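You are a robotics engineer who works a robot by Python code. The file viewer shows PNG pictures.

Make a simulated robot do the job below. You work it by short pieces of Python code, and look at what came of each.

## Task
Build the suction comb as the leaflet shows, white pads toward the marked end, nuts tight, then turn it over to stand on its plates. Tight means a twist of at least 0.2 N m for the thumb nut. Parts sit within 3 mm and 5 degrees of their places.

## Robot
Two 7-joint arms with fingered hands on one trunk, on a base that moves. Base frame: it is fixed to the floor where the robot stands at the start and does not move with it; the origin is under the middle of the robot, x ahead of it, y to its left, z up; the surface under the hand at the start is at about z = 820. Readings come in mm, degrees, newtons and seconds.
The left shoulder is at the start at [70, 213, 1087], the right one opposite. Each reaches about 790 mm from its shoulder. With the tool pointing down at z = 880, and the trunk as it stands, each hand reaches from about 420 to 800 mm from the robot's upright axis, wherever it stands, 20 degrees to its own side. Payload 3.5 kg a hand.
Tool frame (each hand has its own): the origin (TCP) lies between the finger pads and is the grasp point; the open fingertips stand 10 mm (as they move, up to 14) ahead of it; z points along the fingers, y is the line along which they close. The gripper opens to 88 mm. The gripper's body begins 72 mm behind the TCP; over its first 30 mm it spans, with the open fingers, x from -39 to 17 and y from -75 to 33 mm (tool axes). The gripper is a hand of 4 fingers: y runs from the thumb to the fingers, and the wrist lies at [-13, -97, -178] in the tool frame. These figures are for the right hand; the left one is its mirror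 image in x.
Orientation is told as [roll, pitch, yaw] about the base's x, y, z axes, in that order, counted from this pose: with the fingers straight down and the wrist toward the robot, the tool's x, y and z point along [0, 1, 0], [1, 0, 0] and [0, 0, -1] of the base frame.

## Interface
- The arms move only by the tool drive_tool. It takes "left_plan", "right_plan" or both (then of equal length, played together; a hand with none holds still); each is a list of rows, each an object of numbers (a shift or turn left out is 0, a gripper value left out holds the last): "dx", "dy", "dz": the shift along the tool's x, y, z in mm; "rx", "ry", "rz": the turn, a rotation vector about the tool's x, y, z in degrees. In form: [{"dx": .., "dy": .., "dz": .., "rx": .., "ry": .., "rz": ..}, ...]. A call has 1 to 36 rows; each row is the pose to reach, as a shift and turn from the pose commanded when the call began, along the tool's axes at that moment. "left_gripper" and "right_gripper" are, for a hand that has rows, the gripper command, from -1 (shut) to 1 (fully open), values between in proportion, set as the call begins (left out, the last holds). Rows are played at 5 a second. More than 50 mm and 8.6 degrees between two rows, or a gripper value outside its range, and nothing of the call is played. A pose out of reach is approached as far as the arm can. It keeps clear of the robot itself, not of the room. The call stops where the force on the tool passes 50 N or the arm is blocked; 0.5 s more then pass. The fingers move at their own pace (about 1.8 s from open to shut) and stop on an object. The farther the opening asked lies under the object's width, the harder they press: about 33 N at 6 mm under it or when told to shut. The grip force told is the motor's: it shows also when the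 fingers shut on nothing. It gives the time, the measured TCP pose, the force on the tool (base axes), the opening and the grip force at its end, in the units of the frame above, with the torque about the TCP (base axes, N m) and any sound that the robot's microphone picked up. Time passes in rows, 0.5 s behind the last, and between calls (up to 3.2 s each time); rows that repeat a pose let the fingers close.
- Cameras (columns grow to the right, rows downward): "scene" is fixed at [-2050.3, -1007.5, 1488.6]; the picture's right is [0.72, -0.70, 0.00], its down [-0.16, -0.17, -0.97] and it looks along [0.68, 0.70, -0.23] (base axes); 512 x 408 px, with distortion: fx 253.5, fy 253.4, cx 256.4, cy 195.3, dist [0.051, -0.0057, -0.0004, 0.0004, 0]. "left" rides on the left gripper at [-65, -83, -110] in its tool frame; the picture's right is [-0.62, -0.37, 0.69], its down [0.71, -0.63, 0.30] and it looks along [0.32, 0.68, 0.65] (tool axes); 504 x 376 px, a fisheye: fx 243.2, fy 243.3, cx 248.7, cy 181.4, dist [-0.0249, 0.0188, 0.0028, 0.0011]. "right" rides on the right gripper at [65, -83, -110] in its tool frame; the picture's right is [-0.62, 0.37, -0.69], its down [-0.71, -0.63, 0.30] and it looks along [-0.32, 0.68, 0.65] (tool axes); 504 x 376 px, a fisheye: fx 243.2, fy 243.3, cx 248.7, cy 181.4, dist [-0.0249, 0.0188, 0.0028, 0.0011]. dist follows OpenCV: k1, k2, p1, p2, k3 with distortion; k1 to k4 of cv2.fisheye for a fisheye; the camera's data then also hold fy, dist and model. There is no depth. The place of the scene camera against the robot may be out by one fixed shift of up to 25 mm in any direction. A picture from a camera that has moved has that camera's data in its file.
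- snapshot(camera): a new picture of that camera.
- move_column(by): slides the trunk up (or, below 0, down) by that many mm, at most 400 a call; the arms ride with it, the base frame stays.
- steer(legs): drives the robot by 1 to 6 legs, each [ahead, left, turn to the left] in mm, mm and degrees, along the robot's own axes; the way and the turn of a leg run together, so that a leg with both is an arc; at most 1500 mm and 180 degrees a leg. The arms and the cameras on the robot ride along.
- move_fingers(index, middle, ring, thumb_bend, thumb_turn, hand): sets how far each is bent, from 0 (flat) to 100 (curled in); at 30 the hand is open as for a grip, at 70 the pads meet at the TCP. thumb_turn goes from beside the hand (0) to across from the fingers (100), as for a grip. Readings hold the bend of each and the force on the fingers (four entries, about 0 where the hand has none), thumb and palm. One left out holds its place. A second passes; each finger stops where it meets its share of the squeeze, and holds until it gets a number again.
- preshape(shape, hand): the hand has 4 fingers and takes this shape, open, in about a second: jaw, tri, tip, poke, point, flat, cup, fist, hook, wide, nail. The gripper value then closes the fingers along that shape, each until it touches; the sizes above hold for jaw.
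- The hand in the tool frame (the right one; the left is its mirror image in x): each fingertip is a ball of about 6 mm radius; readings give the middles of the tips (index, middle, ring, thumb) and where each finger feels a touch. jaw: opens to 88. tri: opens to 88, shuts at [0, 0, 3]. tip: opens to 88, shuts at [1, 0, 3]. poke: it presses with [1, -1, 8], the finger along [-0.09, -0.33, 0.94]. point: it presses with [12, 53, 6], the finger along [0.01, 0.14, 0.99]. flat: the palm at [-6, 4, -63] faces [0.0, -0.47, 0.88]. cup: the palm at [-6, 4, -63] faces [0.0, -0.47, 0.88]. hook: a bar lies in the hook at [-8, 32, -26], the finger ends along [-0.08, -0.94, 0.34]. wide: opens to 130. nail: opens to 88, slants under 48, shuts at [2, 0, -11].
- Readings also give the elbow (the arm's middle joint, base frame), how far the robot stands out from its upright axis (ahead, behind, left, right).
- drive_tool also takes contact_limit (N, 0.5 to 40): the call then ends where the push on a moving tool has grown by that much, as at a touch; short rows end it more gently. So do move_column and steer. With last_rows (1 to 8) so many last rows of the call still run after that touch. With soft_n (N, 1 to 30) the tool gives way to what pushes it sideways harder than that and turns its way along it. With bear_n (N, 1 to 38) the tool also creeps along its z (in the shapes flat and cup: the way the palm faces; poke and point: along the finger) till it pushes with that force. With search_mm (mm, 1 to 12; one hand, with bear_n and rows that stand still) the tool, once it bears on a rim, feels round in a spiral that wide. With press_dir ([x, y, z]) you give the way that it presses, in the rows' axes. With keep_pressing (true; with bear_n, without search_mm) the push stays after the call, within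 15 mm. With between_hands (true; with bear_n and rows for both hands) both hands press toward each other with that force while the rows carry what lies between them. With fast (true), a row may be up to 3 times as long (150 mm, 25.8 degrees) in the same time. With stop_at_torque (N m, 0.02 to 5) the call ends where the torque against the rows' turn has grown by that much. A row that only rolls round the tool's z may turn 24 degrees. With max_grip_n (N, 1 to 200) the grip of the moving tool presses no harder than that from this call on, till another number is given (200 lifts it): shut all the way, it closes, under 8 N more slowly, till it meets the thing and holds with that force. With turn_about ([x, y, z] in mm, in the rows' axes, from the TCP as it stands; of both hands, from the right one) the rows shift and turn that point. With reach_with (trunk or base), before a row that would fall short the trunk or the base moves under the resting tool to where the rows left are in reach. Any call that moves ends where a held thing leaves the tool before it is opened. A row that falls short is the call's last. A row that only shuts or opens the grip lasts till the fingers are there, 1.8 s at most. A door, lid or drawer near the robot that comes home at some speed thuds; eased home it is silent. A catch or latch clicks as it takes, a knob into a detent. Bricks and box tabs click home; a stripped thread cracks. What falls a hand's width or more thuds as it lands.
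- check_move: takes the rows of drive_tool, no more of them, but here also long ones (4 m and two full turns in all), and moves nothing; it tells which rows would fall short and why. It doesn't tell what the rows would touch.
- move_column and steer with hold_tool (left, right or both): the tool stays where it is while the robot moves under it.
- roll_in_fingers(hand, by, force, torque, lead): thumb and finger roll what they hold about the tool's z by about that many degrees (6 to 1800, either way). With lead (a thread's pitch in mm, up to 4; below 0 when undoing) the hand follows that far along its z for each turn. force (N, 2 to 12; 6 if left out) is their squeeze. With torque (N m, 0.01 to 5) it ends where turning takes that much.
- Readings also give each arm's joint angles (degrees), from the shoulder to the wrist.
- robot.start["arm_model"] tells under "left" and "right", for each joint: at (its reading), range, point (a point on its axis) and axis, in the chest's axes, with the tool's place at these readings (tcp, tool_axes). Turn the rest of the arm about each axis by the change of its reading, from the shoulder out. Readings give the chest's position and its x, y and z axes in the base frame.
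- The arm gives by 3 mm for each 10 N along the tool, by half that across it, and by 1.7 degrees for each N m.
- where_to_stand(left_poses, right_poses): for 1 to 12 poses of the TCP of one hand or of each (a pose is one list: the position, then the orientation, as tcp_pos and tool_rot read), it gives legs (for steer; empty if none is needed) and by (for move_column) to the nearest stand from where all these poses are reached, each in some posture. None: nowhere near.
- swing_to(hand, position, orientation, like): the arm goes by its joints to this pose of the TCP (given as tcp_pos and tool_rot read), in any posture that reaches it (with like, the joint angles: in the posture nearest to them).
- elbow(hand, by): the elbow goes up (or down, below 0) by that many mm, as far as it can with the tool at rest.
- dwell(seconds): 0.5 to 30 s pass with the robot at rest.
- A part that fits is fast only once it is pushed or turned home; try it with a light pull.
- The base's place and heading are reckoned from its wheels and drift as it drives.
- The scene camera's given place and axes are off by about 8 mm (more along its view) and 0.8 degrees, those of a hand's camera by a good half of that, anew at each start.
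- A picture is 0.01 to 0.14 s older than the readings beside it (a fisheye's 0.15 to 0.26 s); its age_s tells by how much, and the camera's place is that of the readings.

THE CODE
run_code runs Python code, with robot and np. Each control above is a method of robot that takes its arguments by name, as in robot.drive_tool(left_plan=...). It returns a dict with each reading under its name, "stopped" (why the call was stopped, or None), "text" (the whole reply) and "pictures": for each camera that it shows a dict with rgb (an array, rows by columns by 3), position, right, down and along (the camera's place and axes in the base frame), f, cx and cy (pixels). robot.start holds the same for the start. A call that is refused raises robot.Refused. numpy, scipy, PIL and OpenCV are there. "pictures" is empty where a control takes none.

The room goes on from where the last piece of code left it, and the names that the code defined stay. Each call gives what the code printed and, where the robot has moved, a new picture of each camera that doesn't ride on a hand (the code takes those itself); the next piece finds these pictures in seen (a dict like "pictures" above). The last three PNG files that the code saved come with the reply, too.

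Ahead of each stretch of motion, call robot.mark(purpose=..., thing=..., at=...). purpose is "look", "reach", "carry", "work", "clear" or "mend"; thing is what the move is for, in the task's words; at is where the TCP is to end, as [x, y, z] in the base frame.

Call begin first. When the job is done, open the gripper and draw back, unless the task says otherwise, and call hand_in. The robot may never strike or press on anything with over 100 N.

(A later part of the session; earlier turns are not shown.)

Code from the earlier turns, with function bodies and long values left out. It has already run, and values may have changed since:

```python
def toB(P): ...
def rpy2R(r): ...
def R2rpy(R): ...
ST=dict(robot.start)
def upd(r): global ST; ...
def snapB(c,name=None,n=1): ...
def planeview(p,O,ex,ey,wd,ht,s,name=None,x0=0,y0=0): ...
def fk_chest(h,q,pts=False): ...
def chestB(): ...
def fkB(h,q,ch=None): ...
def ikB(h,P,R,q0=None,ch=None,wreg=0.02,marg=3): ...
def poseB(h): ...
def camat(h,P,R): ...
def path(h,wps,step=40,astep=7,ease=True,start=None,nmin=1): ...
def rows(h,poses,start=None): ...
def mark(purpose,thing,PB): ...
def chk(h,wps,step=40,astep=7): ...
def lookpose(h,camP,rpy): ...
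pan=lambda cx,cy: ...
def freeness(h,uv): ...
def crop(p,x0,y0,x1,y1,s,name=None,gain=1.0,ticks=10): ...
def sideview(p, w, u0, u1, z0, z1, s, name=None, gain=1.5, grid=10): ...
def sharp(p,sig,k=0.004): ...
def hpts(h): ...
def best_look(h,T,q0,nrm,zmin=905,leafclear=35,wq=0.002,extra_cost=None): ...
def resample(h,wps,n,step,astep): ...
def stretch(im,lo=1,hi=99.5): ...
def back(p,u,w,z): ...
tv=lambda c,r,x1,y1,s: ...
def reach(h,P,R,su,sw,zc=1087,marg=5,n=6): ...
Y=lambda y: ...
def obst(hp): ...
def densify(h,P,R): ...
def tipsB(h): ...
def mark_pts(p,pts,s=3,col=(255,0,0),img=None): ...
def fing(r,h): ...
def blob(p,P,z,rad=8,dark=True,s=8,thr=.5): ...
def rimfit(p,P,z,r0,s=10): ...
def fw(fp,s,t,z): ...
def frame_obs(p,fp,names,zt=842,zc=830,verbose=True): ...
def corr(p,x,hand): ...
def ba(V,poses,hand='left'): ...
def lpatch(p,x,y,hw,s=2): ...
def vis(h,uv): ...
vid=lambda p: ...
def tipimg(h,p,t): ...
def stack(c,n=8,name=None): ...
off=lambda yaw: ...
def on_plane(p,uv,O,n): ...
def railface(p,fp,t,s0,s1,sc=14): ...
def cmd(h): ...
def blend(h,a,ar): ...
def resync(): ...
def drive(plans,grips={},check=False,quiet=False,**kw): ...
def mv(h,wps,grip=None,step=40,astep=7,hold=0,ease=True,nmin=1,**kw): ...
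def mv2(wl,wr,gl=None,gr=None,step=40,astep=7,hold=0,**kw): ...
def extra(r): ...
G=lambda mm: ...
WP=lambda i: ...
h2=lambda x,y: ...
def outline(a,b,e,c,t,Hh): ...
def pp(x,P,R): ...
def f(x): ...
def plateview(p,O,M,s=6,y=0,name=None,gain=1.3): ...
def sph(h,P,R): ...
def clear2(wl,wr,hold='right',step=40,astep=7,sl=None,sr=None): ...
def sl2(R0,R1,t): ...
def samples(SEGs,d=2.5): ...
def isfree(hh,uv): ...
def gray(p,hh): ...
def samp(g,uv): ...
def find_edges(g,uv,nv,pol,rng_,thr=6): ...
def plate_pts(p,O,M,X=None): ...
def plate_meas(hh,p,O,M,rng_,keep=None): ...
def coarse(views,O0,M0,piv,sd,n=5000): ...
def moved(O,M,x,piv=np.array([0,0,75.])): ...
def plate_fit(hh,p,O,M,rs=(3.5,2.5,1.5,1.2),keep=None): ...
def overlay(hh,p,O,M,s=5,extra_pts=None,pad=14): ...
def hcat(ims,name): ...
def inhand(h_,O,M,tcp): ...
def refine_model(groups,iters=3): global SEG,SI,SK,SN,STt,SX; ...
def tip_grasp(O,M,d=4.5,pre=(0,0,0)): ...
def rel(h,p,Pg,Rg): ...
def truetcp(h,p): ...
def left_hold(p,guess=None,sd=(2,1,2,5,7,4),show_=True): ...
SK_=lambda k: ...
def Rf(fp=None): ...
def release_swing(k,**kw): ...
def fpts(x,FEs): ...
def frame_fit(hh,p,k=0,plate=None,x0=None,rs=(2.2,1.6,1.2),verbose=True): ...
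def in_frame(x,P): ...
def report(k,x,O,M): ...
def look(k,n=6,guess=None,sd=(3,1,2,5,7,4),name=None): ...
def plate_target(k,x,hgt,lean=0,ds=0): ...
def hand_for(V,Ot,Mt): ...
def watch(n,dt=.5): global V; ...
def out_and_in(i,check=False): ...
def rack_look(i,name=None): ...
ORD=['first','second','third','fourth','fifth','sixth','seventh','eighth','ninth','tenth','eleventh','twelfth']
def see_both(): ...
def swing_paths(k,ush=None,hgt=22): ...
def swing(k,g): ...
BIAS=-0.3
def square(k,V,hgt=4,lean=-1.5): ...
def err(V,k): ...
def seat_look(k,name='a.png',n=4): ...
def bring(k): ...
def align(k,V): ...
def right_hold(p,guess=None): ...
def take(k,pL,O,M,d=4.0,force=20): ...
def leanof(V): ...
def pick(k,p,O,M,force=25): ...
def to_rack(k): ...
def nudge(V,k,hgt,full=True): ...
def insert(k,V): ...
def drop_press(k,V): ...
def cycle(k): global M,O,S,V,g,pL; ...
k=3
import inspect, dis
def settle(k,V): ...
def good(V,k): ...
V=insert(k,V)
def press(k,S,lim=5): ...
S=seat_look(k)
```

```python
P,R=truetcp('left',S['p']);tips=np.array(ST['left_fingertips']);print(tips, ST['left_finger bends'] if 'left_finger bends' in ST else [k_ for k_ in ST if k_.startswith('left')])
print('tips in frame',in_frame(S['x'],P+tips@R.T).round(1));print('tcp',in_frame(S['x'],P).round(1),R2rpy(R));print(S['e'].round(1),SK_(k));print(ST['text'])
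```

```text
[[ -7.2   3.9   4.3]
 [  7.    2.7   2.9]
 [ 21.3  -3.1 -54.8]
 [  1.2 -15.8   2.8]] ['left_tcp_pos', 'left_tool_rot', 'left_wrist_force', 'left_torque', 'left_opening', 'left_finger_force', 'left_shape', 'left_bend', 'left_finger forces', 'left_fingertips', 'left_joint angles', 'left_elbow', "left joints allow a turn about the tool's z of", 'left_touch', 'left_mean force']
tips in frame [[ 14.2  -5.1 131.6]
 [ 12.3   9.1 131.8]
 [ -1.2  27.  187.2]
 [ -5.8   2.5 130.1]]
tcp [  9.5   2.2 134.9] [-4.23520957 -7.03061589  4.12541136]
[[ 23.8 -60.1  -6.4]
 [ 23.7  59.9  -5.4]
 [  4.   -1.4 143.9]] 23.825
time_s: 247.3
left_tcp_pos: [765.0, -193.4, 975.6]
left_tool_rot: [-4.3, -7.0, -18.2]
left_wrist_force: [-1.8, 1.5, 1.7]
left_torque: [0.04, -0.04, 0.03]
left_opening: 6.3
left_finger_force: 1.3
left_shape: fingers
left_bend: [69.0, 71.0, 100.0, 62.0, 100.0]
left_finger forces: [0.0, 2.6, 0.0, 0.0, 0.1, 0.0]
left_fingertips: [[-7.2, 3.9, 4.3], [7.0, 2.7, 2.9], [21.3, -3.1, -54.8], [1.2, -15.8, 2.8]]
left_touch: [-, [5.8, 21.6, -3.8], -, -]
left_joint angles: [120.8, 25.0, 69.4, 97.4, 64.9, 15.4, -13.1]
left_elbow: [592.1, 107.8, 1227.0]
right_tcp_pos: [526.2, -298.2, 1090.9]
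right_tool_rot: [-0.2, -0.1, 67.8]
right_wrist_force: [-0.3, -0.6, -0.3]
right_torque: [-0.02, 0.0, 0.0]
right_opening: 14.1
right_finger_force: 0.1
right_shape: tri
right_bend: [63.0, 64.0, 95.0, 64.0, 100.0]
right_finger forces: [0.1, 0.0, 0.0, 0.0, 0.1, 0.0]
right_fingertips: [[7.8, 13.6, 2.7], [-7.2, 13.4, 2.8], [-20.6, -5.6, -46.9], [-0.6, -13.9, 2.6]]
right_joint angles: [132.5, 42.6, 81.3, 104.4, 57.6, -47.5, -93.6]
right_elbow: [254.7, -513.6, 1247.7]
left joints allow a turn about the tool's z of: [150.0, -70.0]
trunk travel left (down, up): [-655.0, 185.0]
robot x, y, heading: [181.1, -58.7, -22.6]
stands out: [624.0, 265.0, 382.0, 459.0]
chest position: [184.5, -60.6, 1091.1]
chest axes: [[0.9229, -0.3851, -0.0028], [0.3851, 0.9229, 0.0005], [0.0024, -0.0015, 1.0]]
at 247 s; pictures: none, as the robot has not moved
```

```python
def ball_path(S,tipv,targets,Rn=None):
    """poses that carry the tool point tipv to frame coordinates targets (picture-relative)"""
    P,R=truetcp('left',S['p']);b=in_frame(S['x'],P+R@tipv);Pc,Rc=cmd('left');B=Pc+Rc@tipv
    a=np.radians(S['x'][2]);F=np.array([[np.cos(a),-np.sin(a),0],[np.sin(a),np.cos(a),0],[0,0,1]]);out=[]
    for j,t in enumerate(targets):
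        Rj=Rc if Rn is None else Rn[j];out.append((B+F@(np.array(t)-b)-Rj@tipv,Rj))
    return out
Rc=cmd('left')[1];rp=R2rpy(Rc);Rn=rpy2R((-1.5,-16,1.5))
ps=ball_path(S,tips[3],[(-3.5,2.5,135),(-2,2.5,140),(2,2.5,142.5),(7,2.5,143.3),(12,2.5,143.3),(15,2.5,143.3),(16.5,2.5,143.3),(16.5,2.5,143.3)],[sl2(Rc,Rn,f) for f in(.1,.45,.85,1,1,1,1,1)])
P,R=truetcp('left',S['p']);Pc,_=cmd('left')
for p_,r_ in ps: print(in_frame(S['x'],p_-Pc+P+tips[[0,1,3]]@r_.T).round(1).tolist())
mark('mend','the fourth plate',ps[-1][0])
r=drive({'left':ps},contact_limit=5,quiet=True);print(r['stopped'],toB(r['left_wrist_force']).round(1),r['left_touch'],'snap' in r['text'])
S=seat_look(k)
P,R=truetcp('left',S['p']);tips=np.array(ST['left_fingertips']);print(tips);print('tips in frame',in_frame(S['x'],P+tips@R.T).round(1),S['e'].round(1))
```

```text
[[16.5, -5.2, 136.8], [14.6, 9.0, 137.0], [-3.5, 2.5, 135.0]]
[[17.7, -5.5, 142.8], [16.1, 8.7, 143.2], [-2.0, 2.5, 140.0]]
[[21.4, -5.8, 146.3], [19.9, 8.4, 146.9], [2.0, 2.5, 142.5]]
[[26.3, -6.0, 147.5], [24.9, 8.3, 148.2], [7.0, 2.5, 143.3]]
[[31.3, -6.0, 147.5], [29.9, 8.3, 148.2], [12.0, 2.5, 143.3]]
[[34.3, -6.0, 147.5], [32.9, 8.3, 148.2], [15.0, 2.5, 143.3]]
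[[35.8, -6.0, 147.5], [34.4, 8.3, 148.2], [16.5, 2.5, 143.3]]
[[35.8, -6.0, 147.5], [34.4, 8.3, 148.2], [16.5, 2.5, 143.3]]
None [ 0.  -0.3  0.6] [None, None, None, [0.6, -11.6, 4.8]] False
frame [772.19 108.09   1.46 841.35] 201 0.12
slot 3: ds right/left -0.45 -0.45  dt -0.42  h -8.50 -8.98  lean 0.22
   fit (251, 0.13)
[[ -7.2   3.9   4.3]
 [  7.2   3.9   3. ]
 [ 21.3  -3.1 -54.8]
 [ -0.9 -15.8   2.3]]
tips in frame [[ 36.1  -5.6 146.4]
 [ 35.9   8.8 147.3]
 [ 13.5  24.5 200.6]
 [ 16.7   0.8 142.8]] [[ 23.4 -60.4  -8.5]
 [ 23.4  59.6  -9. ]
 [ 23.9   0.2 142.4]]
at 249 s; pictures: scene, a.png
```

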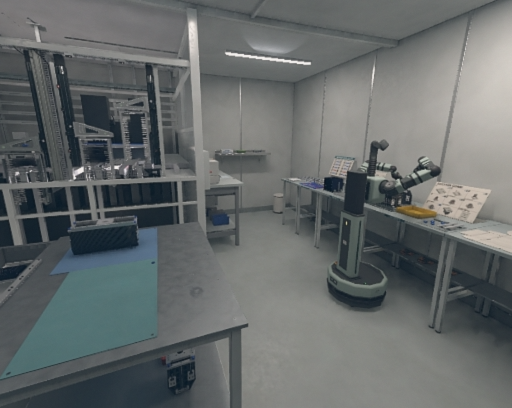

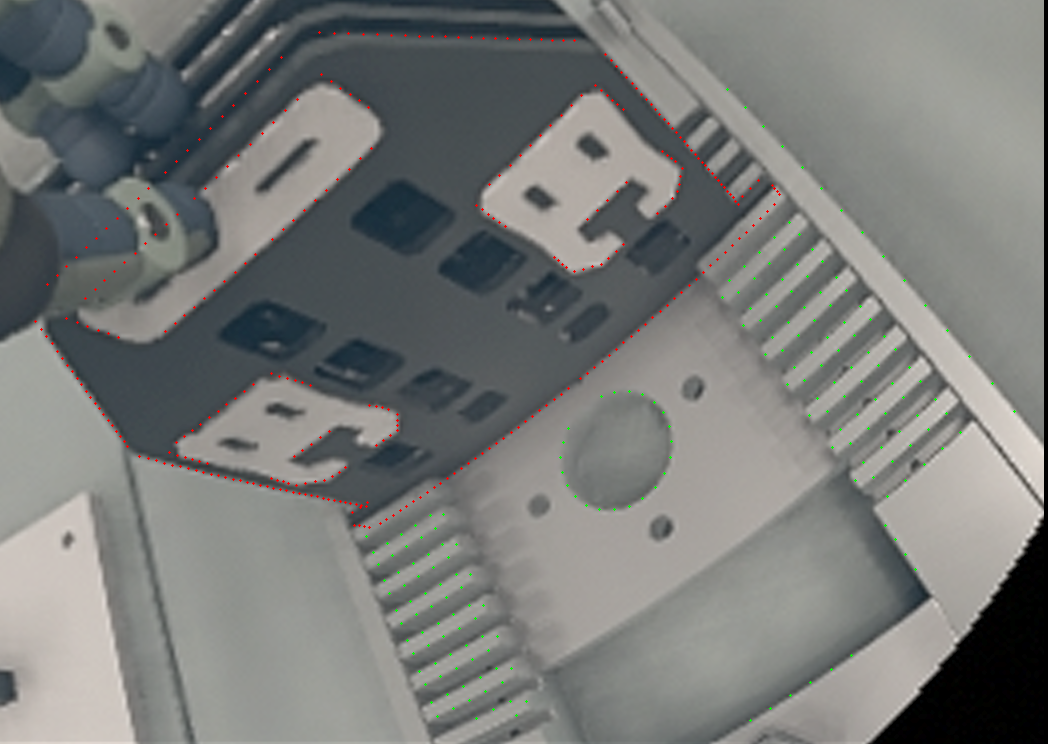

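```python
s0=SK_(k)-.6
ps=ball_path(S,tips[3],[(16.7,1,147),(18,1,150.5),(s0,1,151.2),(s0,1,147.5),(s0,1,144.5),(s0,1,141.5),(s0,1,139)])
mark('work','the fourth plate',ps[-2][0])
r=drive({'left':ps},contact_limit=6,quiet=True);print(r['stopped'],toB(r['left_wrist_force']).round(1),r['left_touch'],'snap' in r['text'],r['left_finger forces'])
S=seat_look(k)
P,R=truetcp('left',S['p']);tips=np.array(ST['left_fingertips']);print(tips);print('tips in frame',in_frame(S['x'],P+tips@R.T).round(1),S['e'].round(1))
```

```text
stopped in row 7 (left hand): the force on the tool changed by as much as was asked; the commanded pose now lies on the row's line, as far along as the tool got [ 2.5 -0.7  2. ] [None, None, None, [-4.0, -18.2, 8.6]] True [0.1, 0.0, 0.0, 0.1, 2.1, 0.0]
frame [771.51 107.98   1.47 841.42] 183 0.11
slot 3: ds right/left -0.55 -0.43  dt -0.44  h -10.11 -10.56  lean -0.24
   fit (277, 0.11)
[[ -7.2   3.9   4.3]
 [  7.2   3.9   3. ]
 [ 21.3  -3.1 -54.8]
 [ -1.  -13.1   3.2]]
tips in frame [[ 43.9  -5.8 149.8]
 [ 43.7   8.7 150.7]
 [ 21.3  24.5 204. ]
 [ 27.3   0.5 146.1]] [[ 23.3 -60.4 -10.1]
 [ 23.4  59.6 -10.6]
 [ 22.7   0.1 140.8]]
at 251 s; pictures: scene, a.png
```

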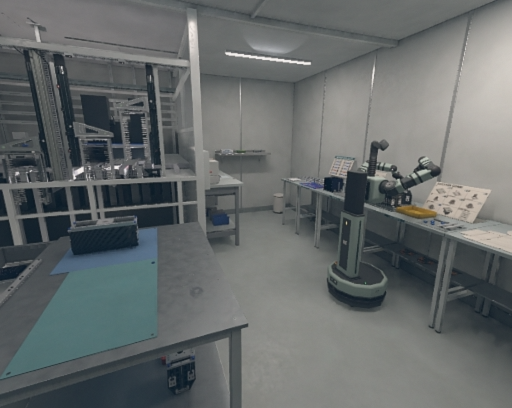

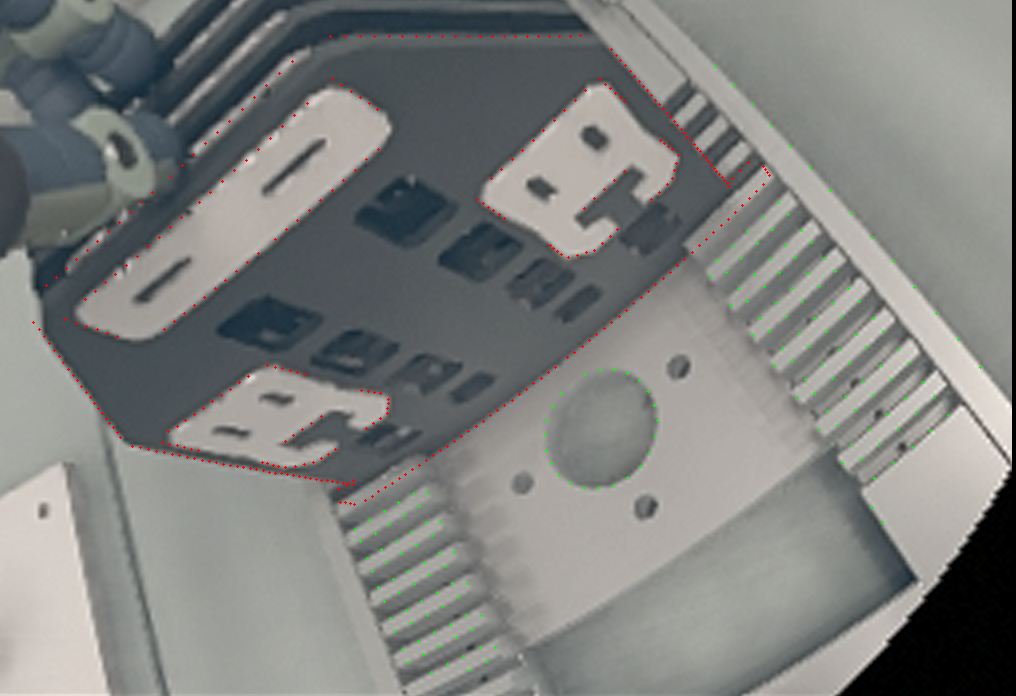

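```python
def press(k,S,lim=6,bias=-1.3):
    tp=np.array(ST['left_fingertips'])[:2].mean(0);P,R=truetcp('left',S['p']);b=in_frame(S['x'],P+R@tp)
    top=S['e'][2];s0=top[0]+bias;up=max(top[2]+8.5,b[2]+1.5,148.5);z0=top[2]+6;t=b[1]*.6
    print('  ball',b.round(1),'top',top.round(1))
    tg=[(b[0],b[1],up),((b[0]+s0)/2,t,up+.5),(s0-.5,t,up)]+[(s0,t,z0-z) for z in(1,4,7,9.5)]
    ps=ball_path(S,tp,tg)
    mark('work',f'the {ORD[k]} plate',ps[-2][0])
    r=drive({'left':ps},contact_limit=lim,quiet=True);print('press',bool(r['stopped']),toB(r['left_wrist_force']).round(1),r.get('left_touch'),'snap' in r['text']);return r
def drop_press(k,V):
    assert V['e'][:2,2].max()<-0.9 and np.abs(V['e'][:2,0]-SK_(k)).max()<1.8,'not in the slot'
    b=ST['left_bend'];print('bend',b,ST['left_fingertips'])
    r=upd(robot.move_fingers(index=b[0]-.5,middle=b[1]-.5,thumb_bend=62,hand='left'));snap=V['snap'] or 'snap' in r['text'];print('release',toB(r['left_wrist_force']).round(1),snap,r['left_fingertips'])
    S=seat_look(k);assert S['e'][:2,2].max()<-5.5 and abs(leanof(S))<2.8
    if not snap:
        r=press(k,S,6);snap='snap' in r['text'];S=seat_look(k)
    assert snap,'no snap'
    return S
k=4
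pick(k,*to_rack(k));pL,O,M=bring(k)
g=take(k,pL,O,M);V=swing(k,g);V=square(k,V,4.5,-1.3);V=settle(k,V);V=insert(k,V)
```

```text
every row is in reach
rack 7 41 [562.2 147.5 978.4] expected 149.4
right grip 25.1 [[11.0, 2.2, 2.8], [-7.3, 1.8, 2.7], None, [0.8, -1.8, 2.3]] [ 0.8 -0.  -0.7]
bring 25 clear of left 62 17 lowest 1001
every row is in reach
R fit 72 (276, 0.13) [ 4.  -0.3 -5.4] [ 1.5 -9.  -7.7]
left sees (270, 0.15) [ 1.4 11.9 29. ] [ 4.1 -1.9  5.3] differs from right by [-1.6 -1.  -1.8]
  last correction (270, 0.15) [ 8.4 -7.9  1.1] [-3.  -3.4 -6.3]
L fit 84 (279, 0.15) tip edge in hand [ 0.  -3.6 -1.7] turn [-1.7 -0.5  0.1]
left grip 19.9 [5.5, 7.7, 0.0, 0.0, 12.9, 0.0] 268.8
swing: right hand 44 stack 11 rack 80 lowest 865
every row is in reach
L fit 74 (268, 0.16) tip edge in hand [-1.2 -2.7 -2.8] turn [ 3.7  1.3 -5. ]
frame [769.94 107.91   1.56 840.54] 195 0.12
slot 4: ds right/left -11.10 -21.37  dt -0.59  h 24.23 25.87  lean -0.33
L fit 78 (232, 0.13) tip edge in hand [ 0.2 -2.1 -2.3] turn [ 4.3  2.2 -6.7]
frame [771.23 108.08   1.59 841.01] 216 0.13
slot 4: ds right/left 0.22 -4.02  dt 3.97  h 2.29 4.43  lean -0.40
L fit 77 (258, 0.17) tip edge in hand [ 0.1 -2.2 -2.5] turn [ 4.4  2.2 -6.5]
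frame [773.21 107.84   1.48 841.8 ] 223 0.13
slot 4: ds right/left -1.01 -0.77  dt 1.01  h 2.96 3.02  lean -0.60
L fit 76 (260, 0.15) tip edge in hand [ 0.1 -2.2 -2.4] turn [ 4.6  2.  -6.5]
frame [771.35 108.56   1.49 842.18] 218 0.14
slot 4: ds right/left -0.36 0.02  dt -2.20  h 2.08 1.81  lean -0.50
L fit 76 (260, 0.14) tip edge in hand [ 0.4 -2.3 -2.5] turn [ 4.6  1.9 -5.7]
frame [770.02 108.55   1.51 840.7 ] 217 0.14
slot 4: ds right/left -1.19 0.82  dt -0.57  h 2.08 1.49  lean -0.32
L fit 78 (258, 0.16) tip edge in hand [ 0.3 -2.4 -2.6] turn [ 4.6  2.  -5.7]
frame [771.46 106.35   2.03 840.75] 219 0.12
slot 4: ds right/left -1.16 -0.07  dt 1.12  h 2.47 3.27  lean -0.56
Traceback (most recent call last):
  File "code109", line 21, in <module>
    g=take(k,pL,O,M);V=swing(k,g);V=square(k,V,4.5,-1.3);V=settle(k,V);V=insert(k,V)
                                                           ~~~~~~^^^^^
  File "code101", line 9, in settle
    assert good(V,k);return V
           ~~~~^^^^^
AssertionError
at 279 s; pictures: scene, a.png
```

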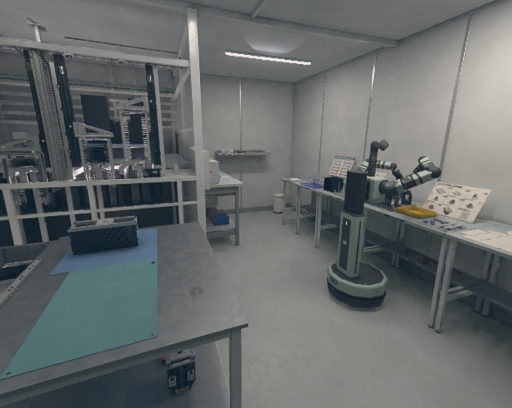

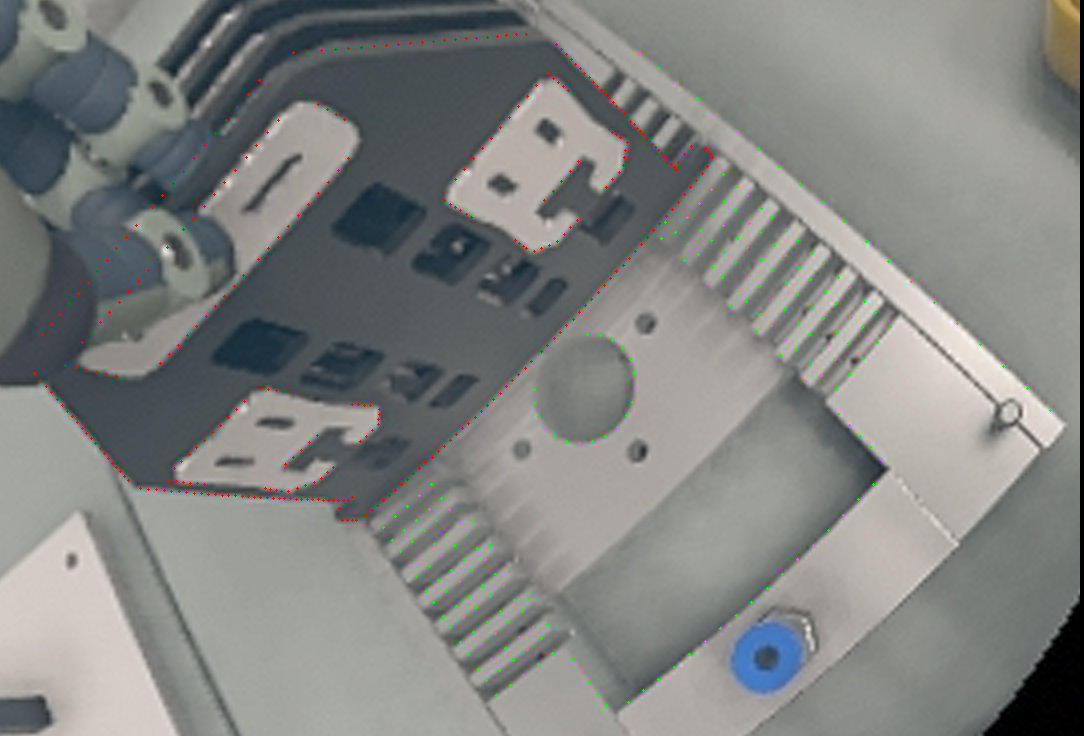

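```python
def good(V,k):
    d=V['e'][:2,0]-SK_(k);return d.max()<.9 and d.min()>-1.8 and -2.3<V['e'][:2,1].mean()<1.5 and V['e'][:2,2].min()>0.3 and -1.7<leanof(V)<0.1 and abs(V['e'][0,2]-V['e'][1,2])<2.2
V=insert(k,V);S=drop_press(k,V);print(ST['time_s'])
```

```text
insert True [ 0.5 -0.8  0.2] False
L fit 78 (261, 0.12) tip edge in hand [ 0.2 -2.3 -2.8] turn [ 5.   3.  -5.6]
frame [771.83 107.74   1.56 841.25] 226 0.14
slot 4: ds right/left -0.85 3.51  dt -1.61  h 0.55 1.13  lean -0.22
Traceback (most recent call last):
  File "code110", line 4, in <module>
    V=insert(k,V);S=drop_press(k,V);print(ST['time_s'])
                    ~~~~~~~~~~^^^^^
  File "code109", line 11, in drop_press
    assert V['e'][:2,2].max()<-0.9 and np.abs(V['e'][:2,0]-SK_(k)).max()<1.8,'not in the slot'
           ^^^^^^^^^^^^^^^^^^^^^^^^^^^^^^^^^^^^^^^^^^^^^^^^^^^^^^^^^^^^^^^^^
AssertionError: not in the slot
at 280 s; pictures: scene, a.png
```

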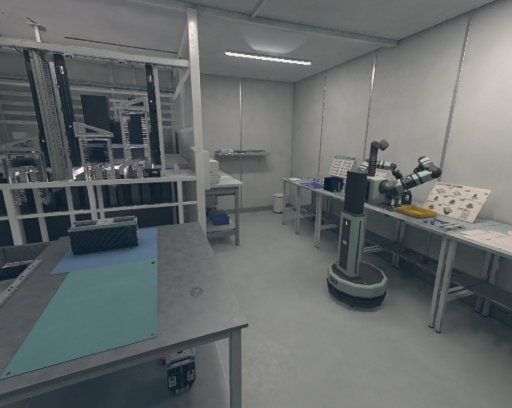

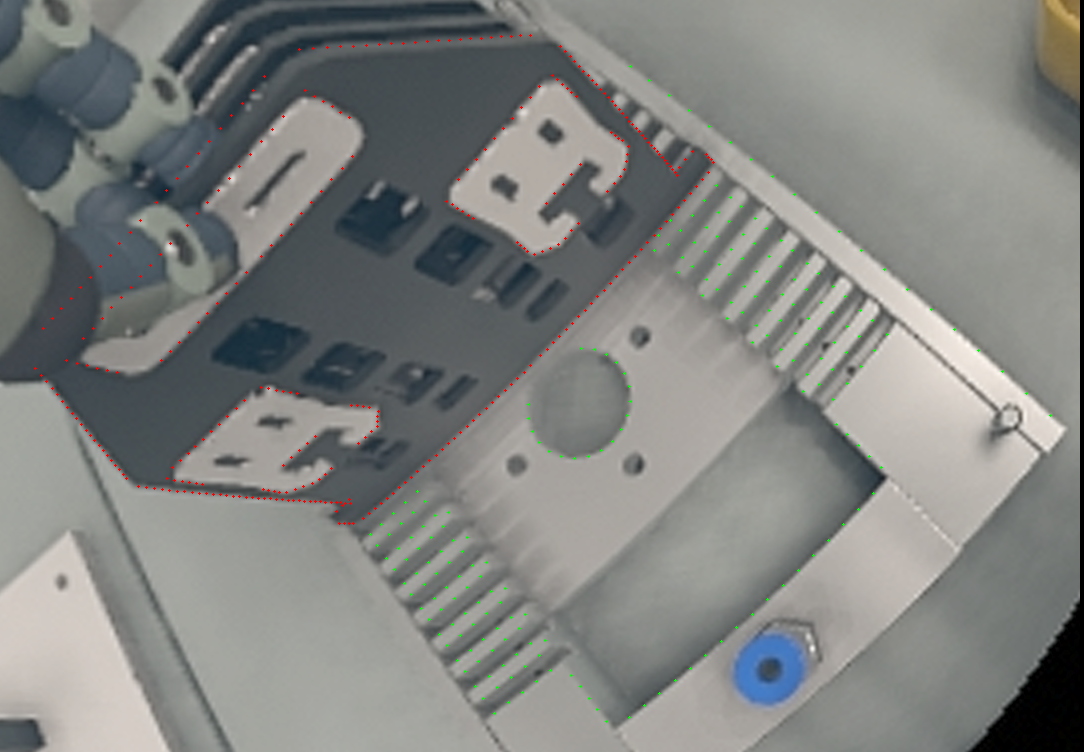

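```python
print(R2rpy(cmd('left')[1]),R2rpy(poseB('left')[1]),R2rpy(truetcp('left',V['p'])[1]))
V=settle(k,V);V=insert(k,V);print(R2rpy(cmd('left')[1]),R2rpy(poseB('left')[1]));S=drop_press(k,V);print(ST['time_s'])
```

```text
[-2.36528274 -5.27369459 -6.10277733] [-2.4 -5.3 -6.2] [-2.41253024 -5.27330604 -6.06308974]
L fit 76 (250, 0.12) tip edge in hand [ 0.2 -2.4 -2.8] turn [ 4.3  2.6 -5.4]
frame [768.47 107.75   2.56 841.8 ] 219 0.13
slot 4: ds right/left 0.64 3.34  dt -1.42  h 1.62 1.14  lean -1.13
L fit 77 (263, 0.14) tip edge in hand [ 0.5 -2.5 -2.6] turn [ 5.7  3.1 -5.2]
frame [770.07 107.32   1.99 841.75] 207 0.12
slot 4: ds right/left -3.78 -4.72  dt 2.05  h 2.25 3.07  lean 0.15
L fit 77 (261, 0.12) tip edge in hand [ 0.5 -2.5 -2.6] turn [ 5.6  3.1 -5.1]
frame [771.83 107.     1.18 841.75] 216 0.13
slot 4: ds right/left -2.08 -3.64  dt 1.00  h 3.52 3.88  lean -0.68
L fit 79 (256, 0.13) tip edge in hand [ 0.6 -2.4 -2.5] turn [ 5.5  3.2 -5.2]
frame [771.51 106.76   1.43 841.63] 222 0.14
slot 4: ds right/left 0.40 0.32  dt -0.75  h 2.40 1.92  lean -0.48
insert True [ 0.8  0.3 -0.3] False
L fit 80 (263, 0.12) tip edge in hand [ 0.7 -2.5 -2.4] turn [ 6.   2.9 -4.2]
frame [770.49 108.05   1.54 841.51] 215 0.15
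slot 4: ds right/left -1.06 1.04  dt -0.51  h 0.35 0.48  lean -0.03
[-2.60874421 -6.16211404 -3.75741911] [-2.5 -6.1 -3.6]
Traceback (most recent call last):
  File "code111", line 3, in <module>
    V=settle(k,V);V=insert(k,V);print(R2rpy(cmd('left')[1]),R2rpy(poseB('left')[1]));S=drop_press(k,V);print(ST['time_s'])
                                                                                       ~~~~~~~~~~^^^^^
  File "code109", line 11, in drop_press
    assert V['e'][:2,2].max()<-0.9 and np.abs(V['e'][:2,0]-SK_(k)).max()<1.8,'not in the slot'
           ^^^^^^^^^^^^^^^^^^^^^^^^^^^^^^^^^^^^^^^^^^^^^^^^^^^^^^^^^^^^^^^^^
AssertionError: not in the slot
at 283 s; pictures: scene, a.png
```

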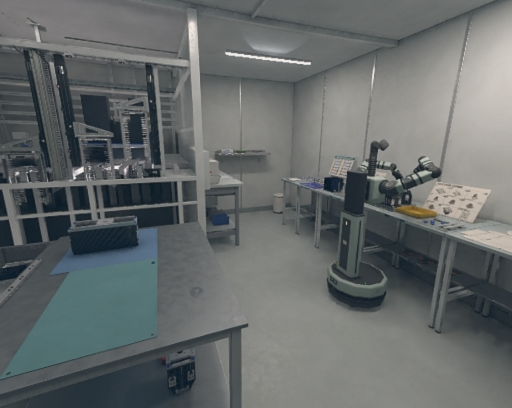

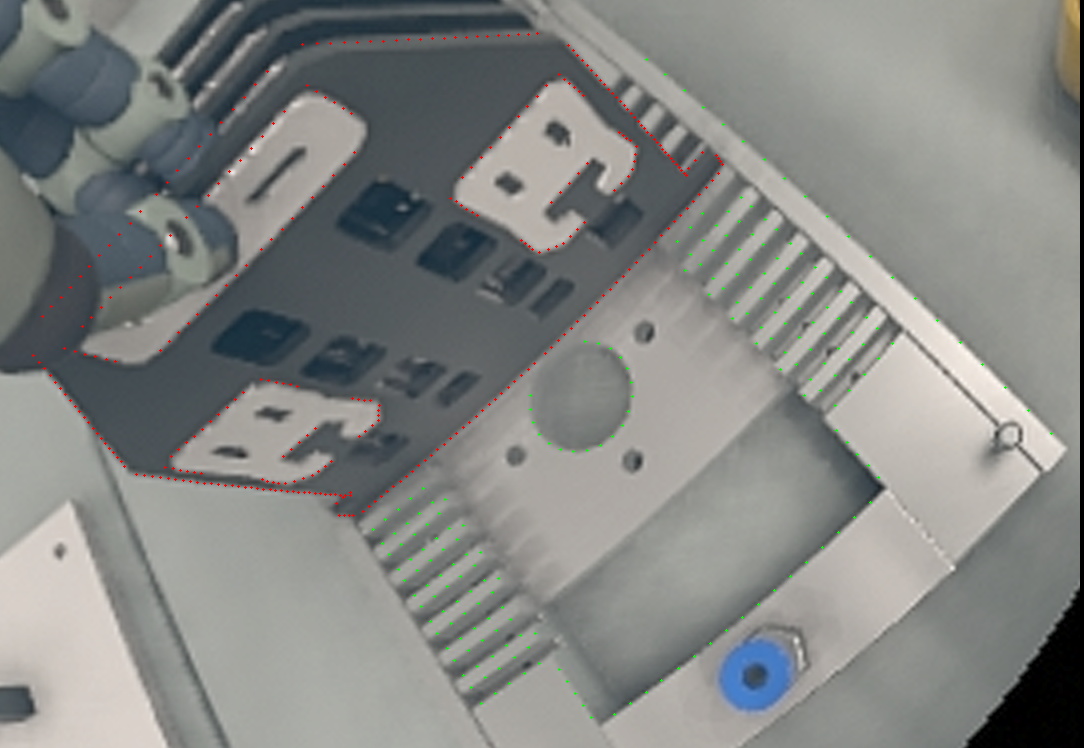

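```python
P,R=truetcp('left',V['p']);tips=np.array(ST['left_fingertips']);print('tips',in_frame(V['x'],P+tips[[0,1,3]]@R.T).round(1),'prev plate face',SK_(k-1)-1.5,ST['left_touch'])
def nudge(V,k,hgt,full=True):
    ln_=leanof(V);lt=float(np.clip(ln_,-2.3,-1.9)) if full else ln_
    Ot,Mt=plate_target(k,V['x'],hgt,lt,BIAS);Ot=Ot+Rf()[:,0]*-.3
    return hand_for(V,Ot,Mt)
def good(V,k):
    d=V['e'][:2,0]-SK_(k);return d.max()<1.1 and d.min()>-1.8 and -2.3<V['e'][:2,1].mean()<1.6 and V['e'][:2,2].min()>0.3 and -2.9<leanof(V)<-1.4 and abs(V['e'][0,2]-V['e'][1,2])<2.2
mark('work','the fifth plate',nudge(V,k,2.5)[0])
V=settle(k,V);V=insert(k,V)
P,R=truetcp('left',V['p']);tips=np.array(ST['left_fingertips']);print('tips',in_frame(V['x'],P+tips[[0,1,3]]@R.T).round(1),ST['left_touch'])
```

```text
tips [[ 19.8  -8.5 147.1]
 [ 19.1   7.  146.6]
 [  8.7  -0.7 146.3]] prev plate face 22.325 [[-6.5, -0.4, 3.2], [8.4, -2.4, 1.8], None, [1.9, -4.6, 1.6]]
L fit 73 (270, 0.14) tip edge in hand [ 0.7 -2.4 -2.3] turn [ 6.1  2.8 -4.4]
frame [772.47 107.89   2.08 841.3 ] 219 0.13
slot 4: ds right/left -1.66 -0.95  dt -2.16  h 2.15 1.65  lean -1.89
insert False [ 0.5 -0.7  1.4] False
L fit 75 (261, 0.14) tip edge in hand [ 0.7 -2.5 -2.4] turn [ 6.1  2.9 -4.4]
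frame [771.96 108.25   1.58 840.04] 214 0.14
slot 4: ds right/left -0.09 -0.41  dt 0.03  h -3.35 -3.67  lean -1.86
tips [[ 15.   -7.2 143.3]
 [ 14.1   8.2 142.8]
 [  2.3   0.9 142.3]] [[-7.6, -0.6, 3.1], [9.4, 0.8, 2.6], None, [1.0, -5.1, 2.2]]
at 285 s; pictures: scene, a.png
```

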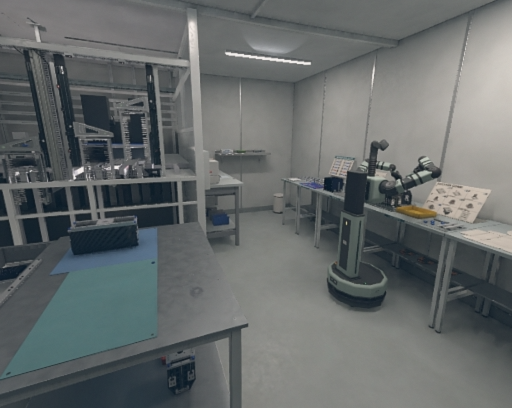

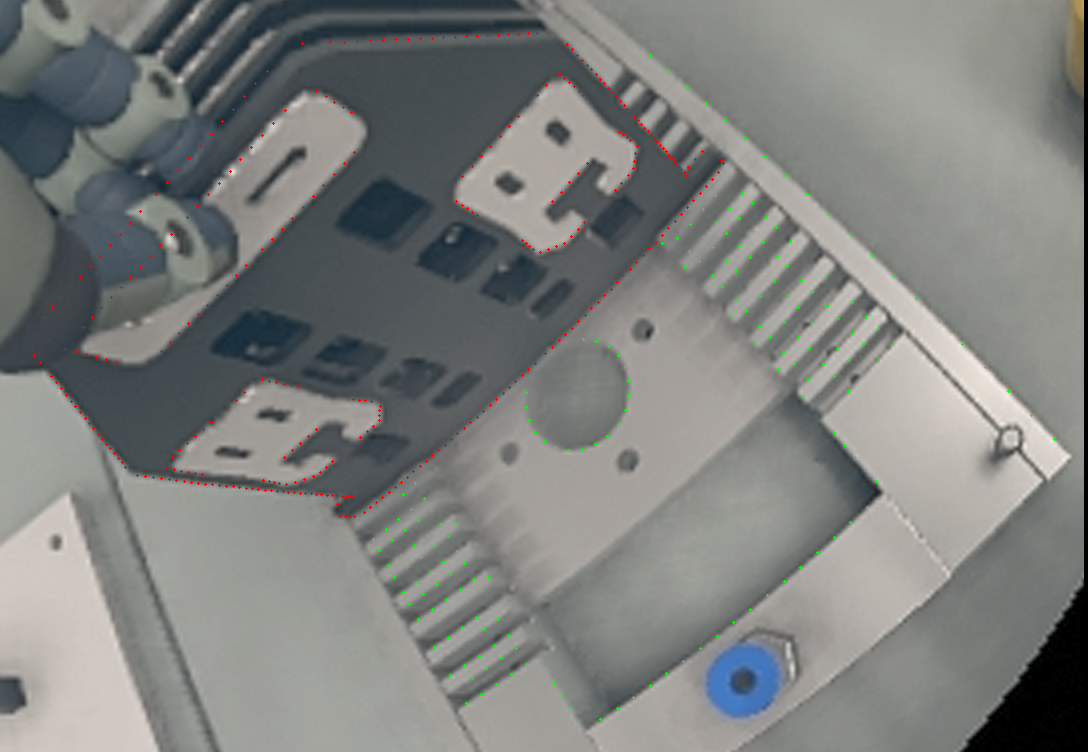

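```python
def drop(k,V):
    assert V['e'][:2,2].max()<-0.9 and np.abs(V['e'][:2,0]-SK_(k)).max()<1.8,'not in the slot'
    b=ST['left_bend'];print('bend',b,ST['left_fingertips'])
    r=upd(robot.move_fingers(index=b[0]-.5,middle=b[1]-.5,thumb_bend=62,hand='left'));snap=V['snap'] or 'snap' in r['text'];print('release',toB(r['left_wrist_force']).round(1),snap,r['left_fingertips'])
    S=seat_look(k);S['snap']=snap
    P,R=truetcp('left',S['p']);S['tips']=in_frame(S['x'],P+np.array(ST['left_fingertips'])[[0,1,3]]@R.T);print('tips',S['tips'].round(1).tolist(),'top',S['e'][2].round(1));return S
S=drop(k,V)
```

```text
bend [71.0, 71.0, 100.0, 67.0, 100.0] [[-6.3, 3.2, 3.0], [9.0, 1.1, 2.5], [20.9, -3.7, -54.9], [0.8, -10.1, 1.8]]
release [-4.2  0.9  3.6] False [[-4.9, 6.1, 2.8], [8.8, 4.0, 3.6], [20.9, -3.7, -54.9], [1.5, -14.9, 1.4]]
frame [771.46 107.2    1.48 841.95] 208 0.12
slot 4: ds right/left -0.37 -0.37  dt -0.08  h -7.57 -6.93  lean -2.64
   fit (249, 0.14)
tips [[16.1, -7.4, 143.5], [15.2, 6.4, 141.8], [-4.3, 0.6, 141.6]] top [  7.   -0.9 143.7]
at 287 s; pictures: scene, a.png
```

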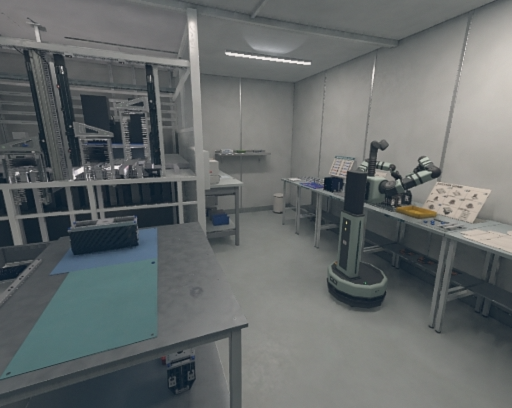

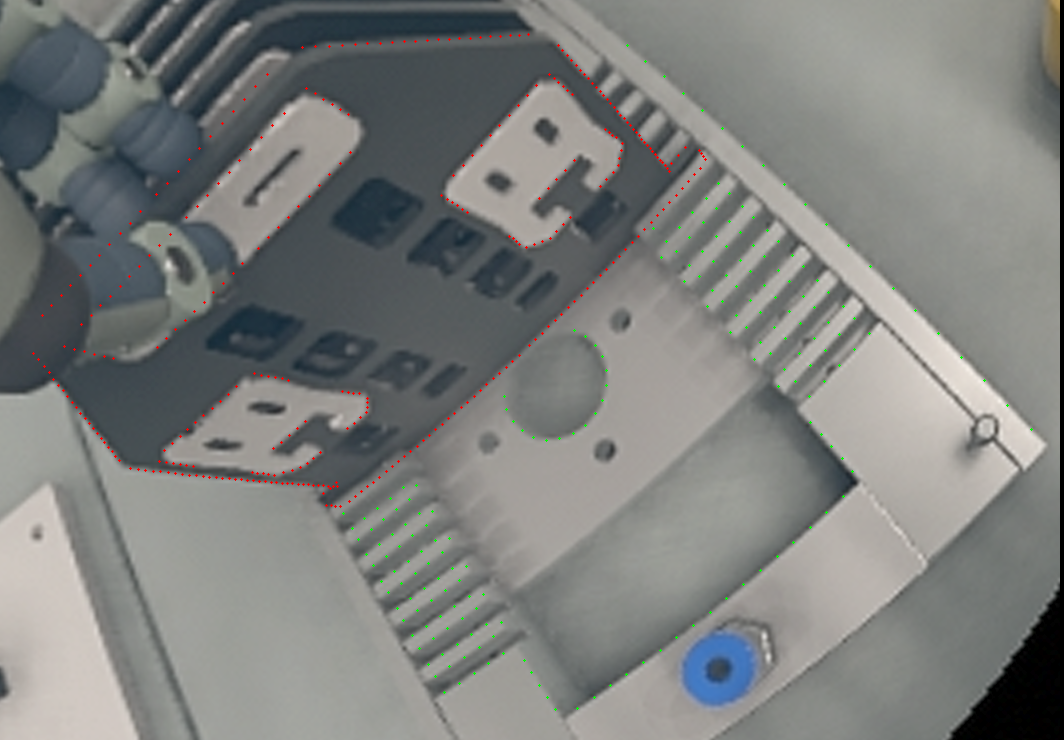

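```python
def seat(k,S,lim=6):
    tips=np.array(ST['left_fingertips']);Rc=cmd('left')[1];rp=R2rpy(Rc);Rn=rpy2R((rp[0]*.5,-17.5,rp[2]*.6));b=S['tips'][2];s=SK_(k);t=b[1]*.5
    s0=s-1.4;z=143.3
    tg=[(b[0]+.3,b[1],max(b[2]+1,142.6)),(b[0]*.8+(s-7.5)*.2,t,z),(b[0]*.4+(s-7.5)*.6,t,z),(s-7.5,t,z+.3),(s-7.2,t,147),(s-5.8,t,150.5),(s0,t,151.2),(s0,t,147.5),(s0,t,144.5),(s0,t,141.5),(s0,t,139)]
    ps=ball_path(S,tips[3],tg,[sl2(Rc,Rn,f) for f in(.45,.85,1,1,1,1,1,1,1,1,1)])
    mark('work',f'the {ORD[k]} plate',ps[-2][0])
    r=drive({'left':ps},contact_limit=lim,quiet=True);sn='snap' in r['text'];print('seat',r['stopped'] and r['stopped'][:20],toB(r['left_wrist_force']).round(1),r['left_touch'],sn)
    S=seat_look(k);S['snap']=sn
    P,R=truetcp('left',S['p']);S['tips']=in_frame(S['x'],P+np.array(ST['left_fingertips'])[[0,1,3]]@R.T);print('tips',S['tips'].round(1).tolist(),'top',S['e'][2].round(1));return S
S=seat(k,S)
```

```text
seat stopped in row 11 (l [2.4 0.9 3. ] [None, None, None, [-3.2, -17.6, 7.2]] True
frame [772.7  108.39   1.42 841.31] 162 0.11
slot 4: ds right/left -0.40 -0.47  dt -0.39  h -10.41 -10.69  lean -0.26
   fit (268, 0.12)
tips [[35.9, -6.2, 151.5], [39.5, 7.5, 149.2], [16.4, -1.3, 146.4]] top [ 13.2  -0.  140.5]
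at 289 s; pictures: scene, a.png
```

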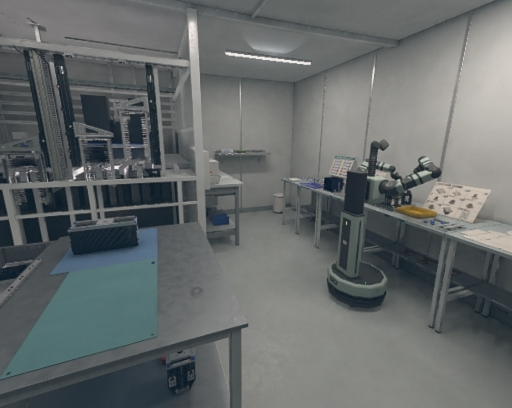

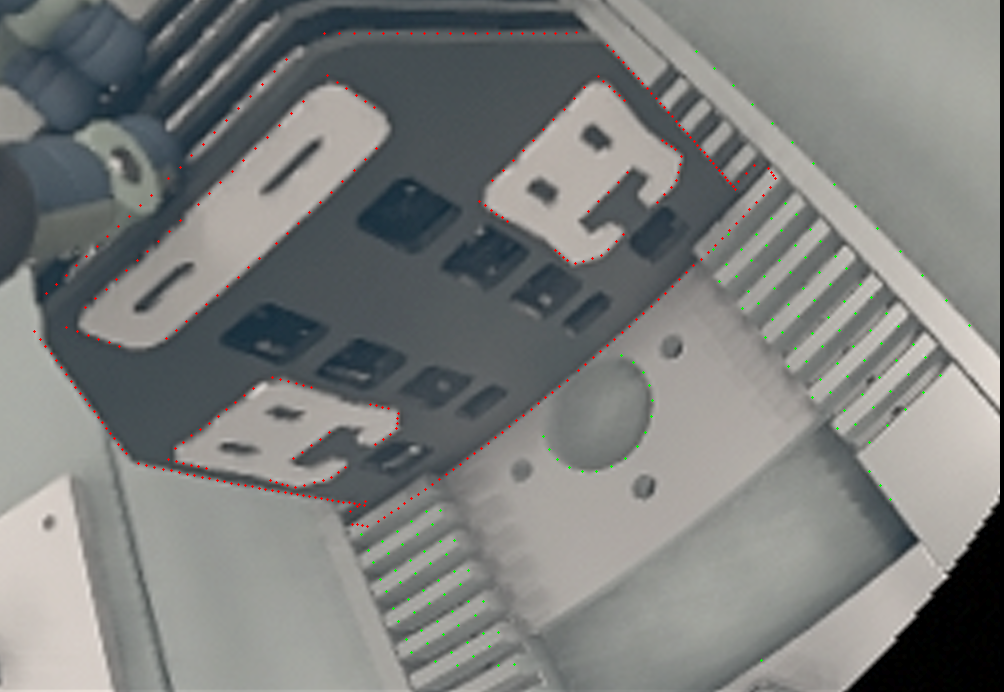

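```python
def drop(k,V):
    assert V['e'][:2,2].max()<-0.9 and np.abs(V['e'][:2,0]-SK_(k)).max()<1.8,'not in the slot'
    r=upd(robot.move_fingers(thumb_bend=62,hand='left'));snap=V['snap'] or 'snap' in r['text'];print('release',toB(r['left_wrist_force']).round(1),snap,r['left_fingertips'])
    S=seat_look(k);S['snap']=snap
    P,R=truetcp('left',S['p']);S['tips']=in_frame(S['x'],P+np.array(ST['left_fingertips'])[[0,1,3]]@R.T);print('tips',S['tips'].round(1).tolist(),'top',S['e'][2].round(1));return S
def finish(k):
    global V,S
    V=insert(k,V);S=drop(k,V)
    assert S['e'][:2,2].max()<-4.5 and -5<leanof(S)<1.5
    if not S['snap']: S=seat(k,S)
    assert S['snap'];print('DONE',k,ST['time_s'])
def cycle(k):
    global g,V,S,pL,O,M
    pick(k,*to_rack(k));pL,O,M=bring(k)
    g=take(k,pL,O,M);V=swing(k,g);V=square(k,V,4.5,-2.1);V=settle(k,V);finish(k)
k=5;cycle(k)
```

```text
every row is in reach
rack 6 42 [562.3 126.8 978.2] expected 127.4
right grip 25.0 [[7.5, 0.9, 4.3], [-8.2, 0.5, 1.9], None, [0.2, -2.0, 1.8]] [ 0.9  0.5 -0.5]
bring 25 clear of left 65 17 lowest 1001
every row is in reach
R fit 87 (287, 0.14) [ 3.1  0.8 -8.4] [ 9.4 -5.9 -4.5]
left sees (292, 0.19) [-7.6 -4.6 28.3] [-4.2  2.2  3.7] differs from right by [-0.7  0.3  1.2]
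  last correction (254, 0.14) [0.7 0.  0.8] [ 0.2 -0.6 -1.1]
L fit 73 (277, 0.2) tip edge in hand [-0.1 -1.3 -1.6] turn [-0.6  0.2  3.9]
left grip 19.8 [11.1, 8.7, 0.1, 0.0, 19.5, 0.1] 306.8
swing: right hand 42 stack 7 rack 94 lowest 865
every row is in reach
L fit 80 (229, 0.13) tip edge in hand [-0.6 -0.6 -1.6] turn [ 4.9  2.7 -3.1]
frame [771.41 106.92   1.54 842.04] 164 0.1
slot 5: ds right/left -15.07 -21.32  dt 5.71  h 19.32 24.85  lean 1.21
L fit 74 (250, 0.16) tip edge in hand [-0.2  0.  -0.9] turn [ 7.8 -0.   3.9]
frame [771.28 108.19   1.53 841.14] 174 0.13
slot 5: ds right/left -14.86 -0.70  dt -4.37  h 7.39 2.84  lean 0.80
Traceback (most recent call last):
  File "code115", line 17, in <module>
    k=5;cycle(k)
        ~~~~~^^^
  File "code115", line 16, in cycle
    g=take(k,pL,O,M);V=swing(k,g);V=square(k,V,4.5,-2.1);V=settle(k,V);finish(k)
                                                           ~~~~~~^^^^^
  File "code101", line 5, in settle
    assert err(V,k)<14
           ^^^^^^^^^^^
AssertionError
at 315 s; pictures: scene, a.png
```

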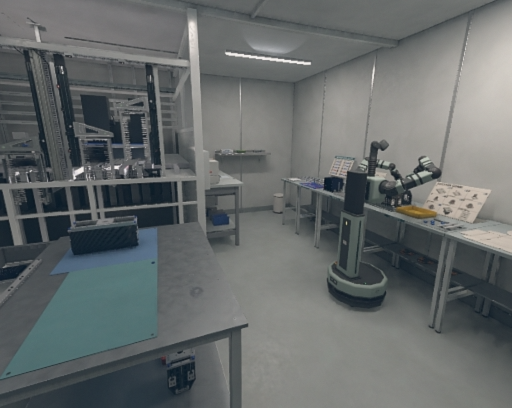

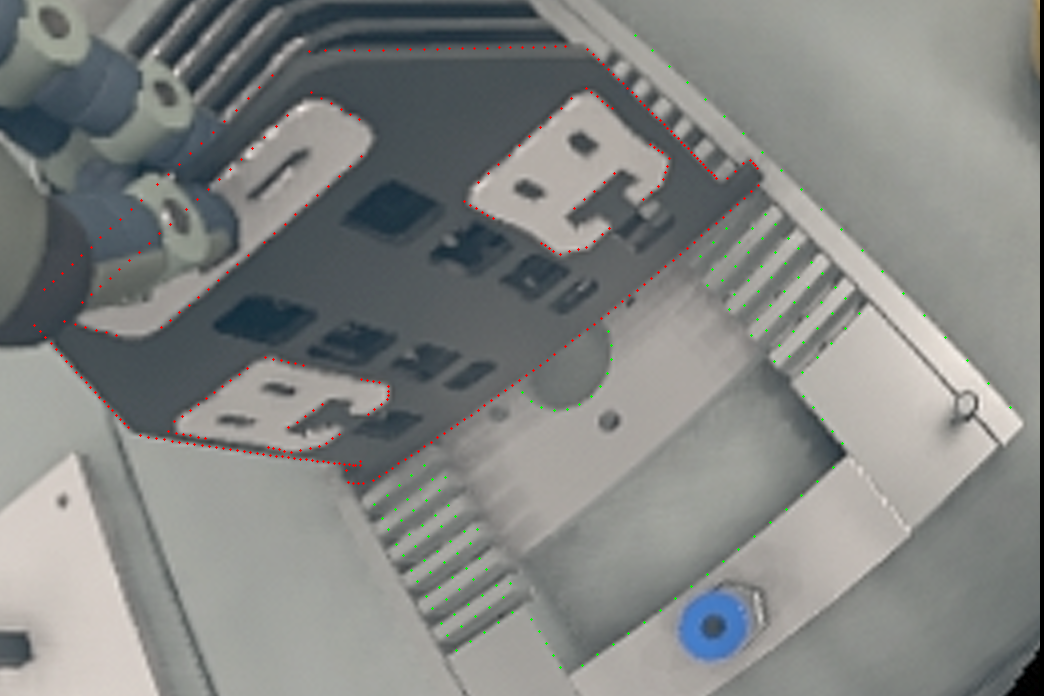

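```python
def settle(k,V):
    for j in range(4):
        if good(V,k): break
        assert err(V,k)<22
        Pt,Rt=nudge(V,k,2.5 if err(V,k)<6 else 3.2)
        r=mv('left',[(Pt,Rt)],step=5,astep=2.5,hold=1,quiet=True)
        V=look(k,4,guess=V['g'],sd=(1,1,1,2,2,2),name='a.png')
    assert good(V,k);return V
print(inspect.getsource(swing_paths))
V=settle(k,V);finish(k)
```

```text
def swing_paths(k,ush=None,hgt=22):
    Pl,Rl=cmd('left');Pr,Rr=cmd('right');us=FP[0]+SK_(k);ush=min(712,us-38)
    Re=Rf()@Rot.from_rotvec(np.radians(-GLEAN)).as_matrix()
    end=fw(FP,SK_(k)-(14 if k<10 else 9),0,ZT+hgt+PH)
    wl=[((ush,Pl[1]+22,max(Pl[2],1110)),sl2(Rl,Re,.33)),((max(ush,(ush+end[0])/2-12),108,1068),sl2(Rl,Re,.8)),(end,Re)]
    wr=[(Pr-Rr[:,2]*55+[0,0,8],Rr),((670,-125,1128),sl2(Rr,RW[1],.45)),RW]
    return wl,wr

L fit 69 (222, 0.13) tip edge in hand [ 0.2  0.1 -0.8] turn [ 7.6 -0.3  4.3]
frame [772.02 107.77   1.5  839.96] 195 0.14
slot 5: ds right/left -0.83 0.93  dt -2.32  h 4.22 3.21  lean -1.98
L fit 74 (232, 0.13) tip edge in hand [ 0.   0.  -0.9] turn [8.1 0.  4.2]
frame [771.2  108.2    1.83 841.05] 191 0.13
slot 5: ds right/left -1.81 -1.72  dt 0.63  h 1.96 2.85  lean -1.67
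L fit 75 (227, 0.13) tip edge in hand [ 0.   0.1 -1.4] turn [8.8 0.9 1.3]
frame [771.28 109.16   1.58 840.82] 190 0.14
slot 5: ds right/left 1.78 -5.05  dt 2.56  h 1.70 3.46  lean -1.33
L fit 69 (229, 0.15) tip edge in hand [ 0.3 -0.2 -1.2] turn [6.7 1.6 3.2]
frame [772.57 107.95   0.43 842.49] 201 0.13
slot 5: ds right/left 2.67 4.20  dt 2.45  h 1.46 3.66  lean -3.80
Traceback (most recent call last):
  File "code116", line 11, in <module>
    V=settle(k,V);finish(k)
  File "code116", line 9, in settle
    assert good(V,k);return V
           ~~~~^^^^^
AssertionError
at 318 s; pictures: scene, a.png
```

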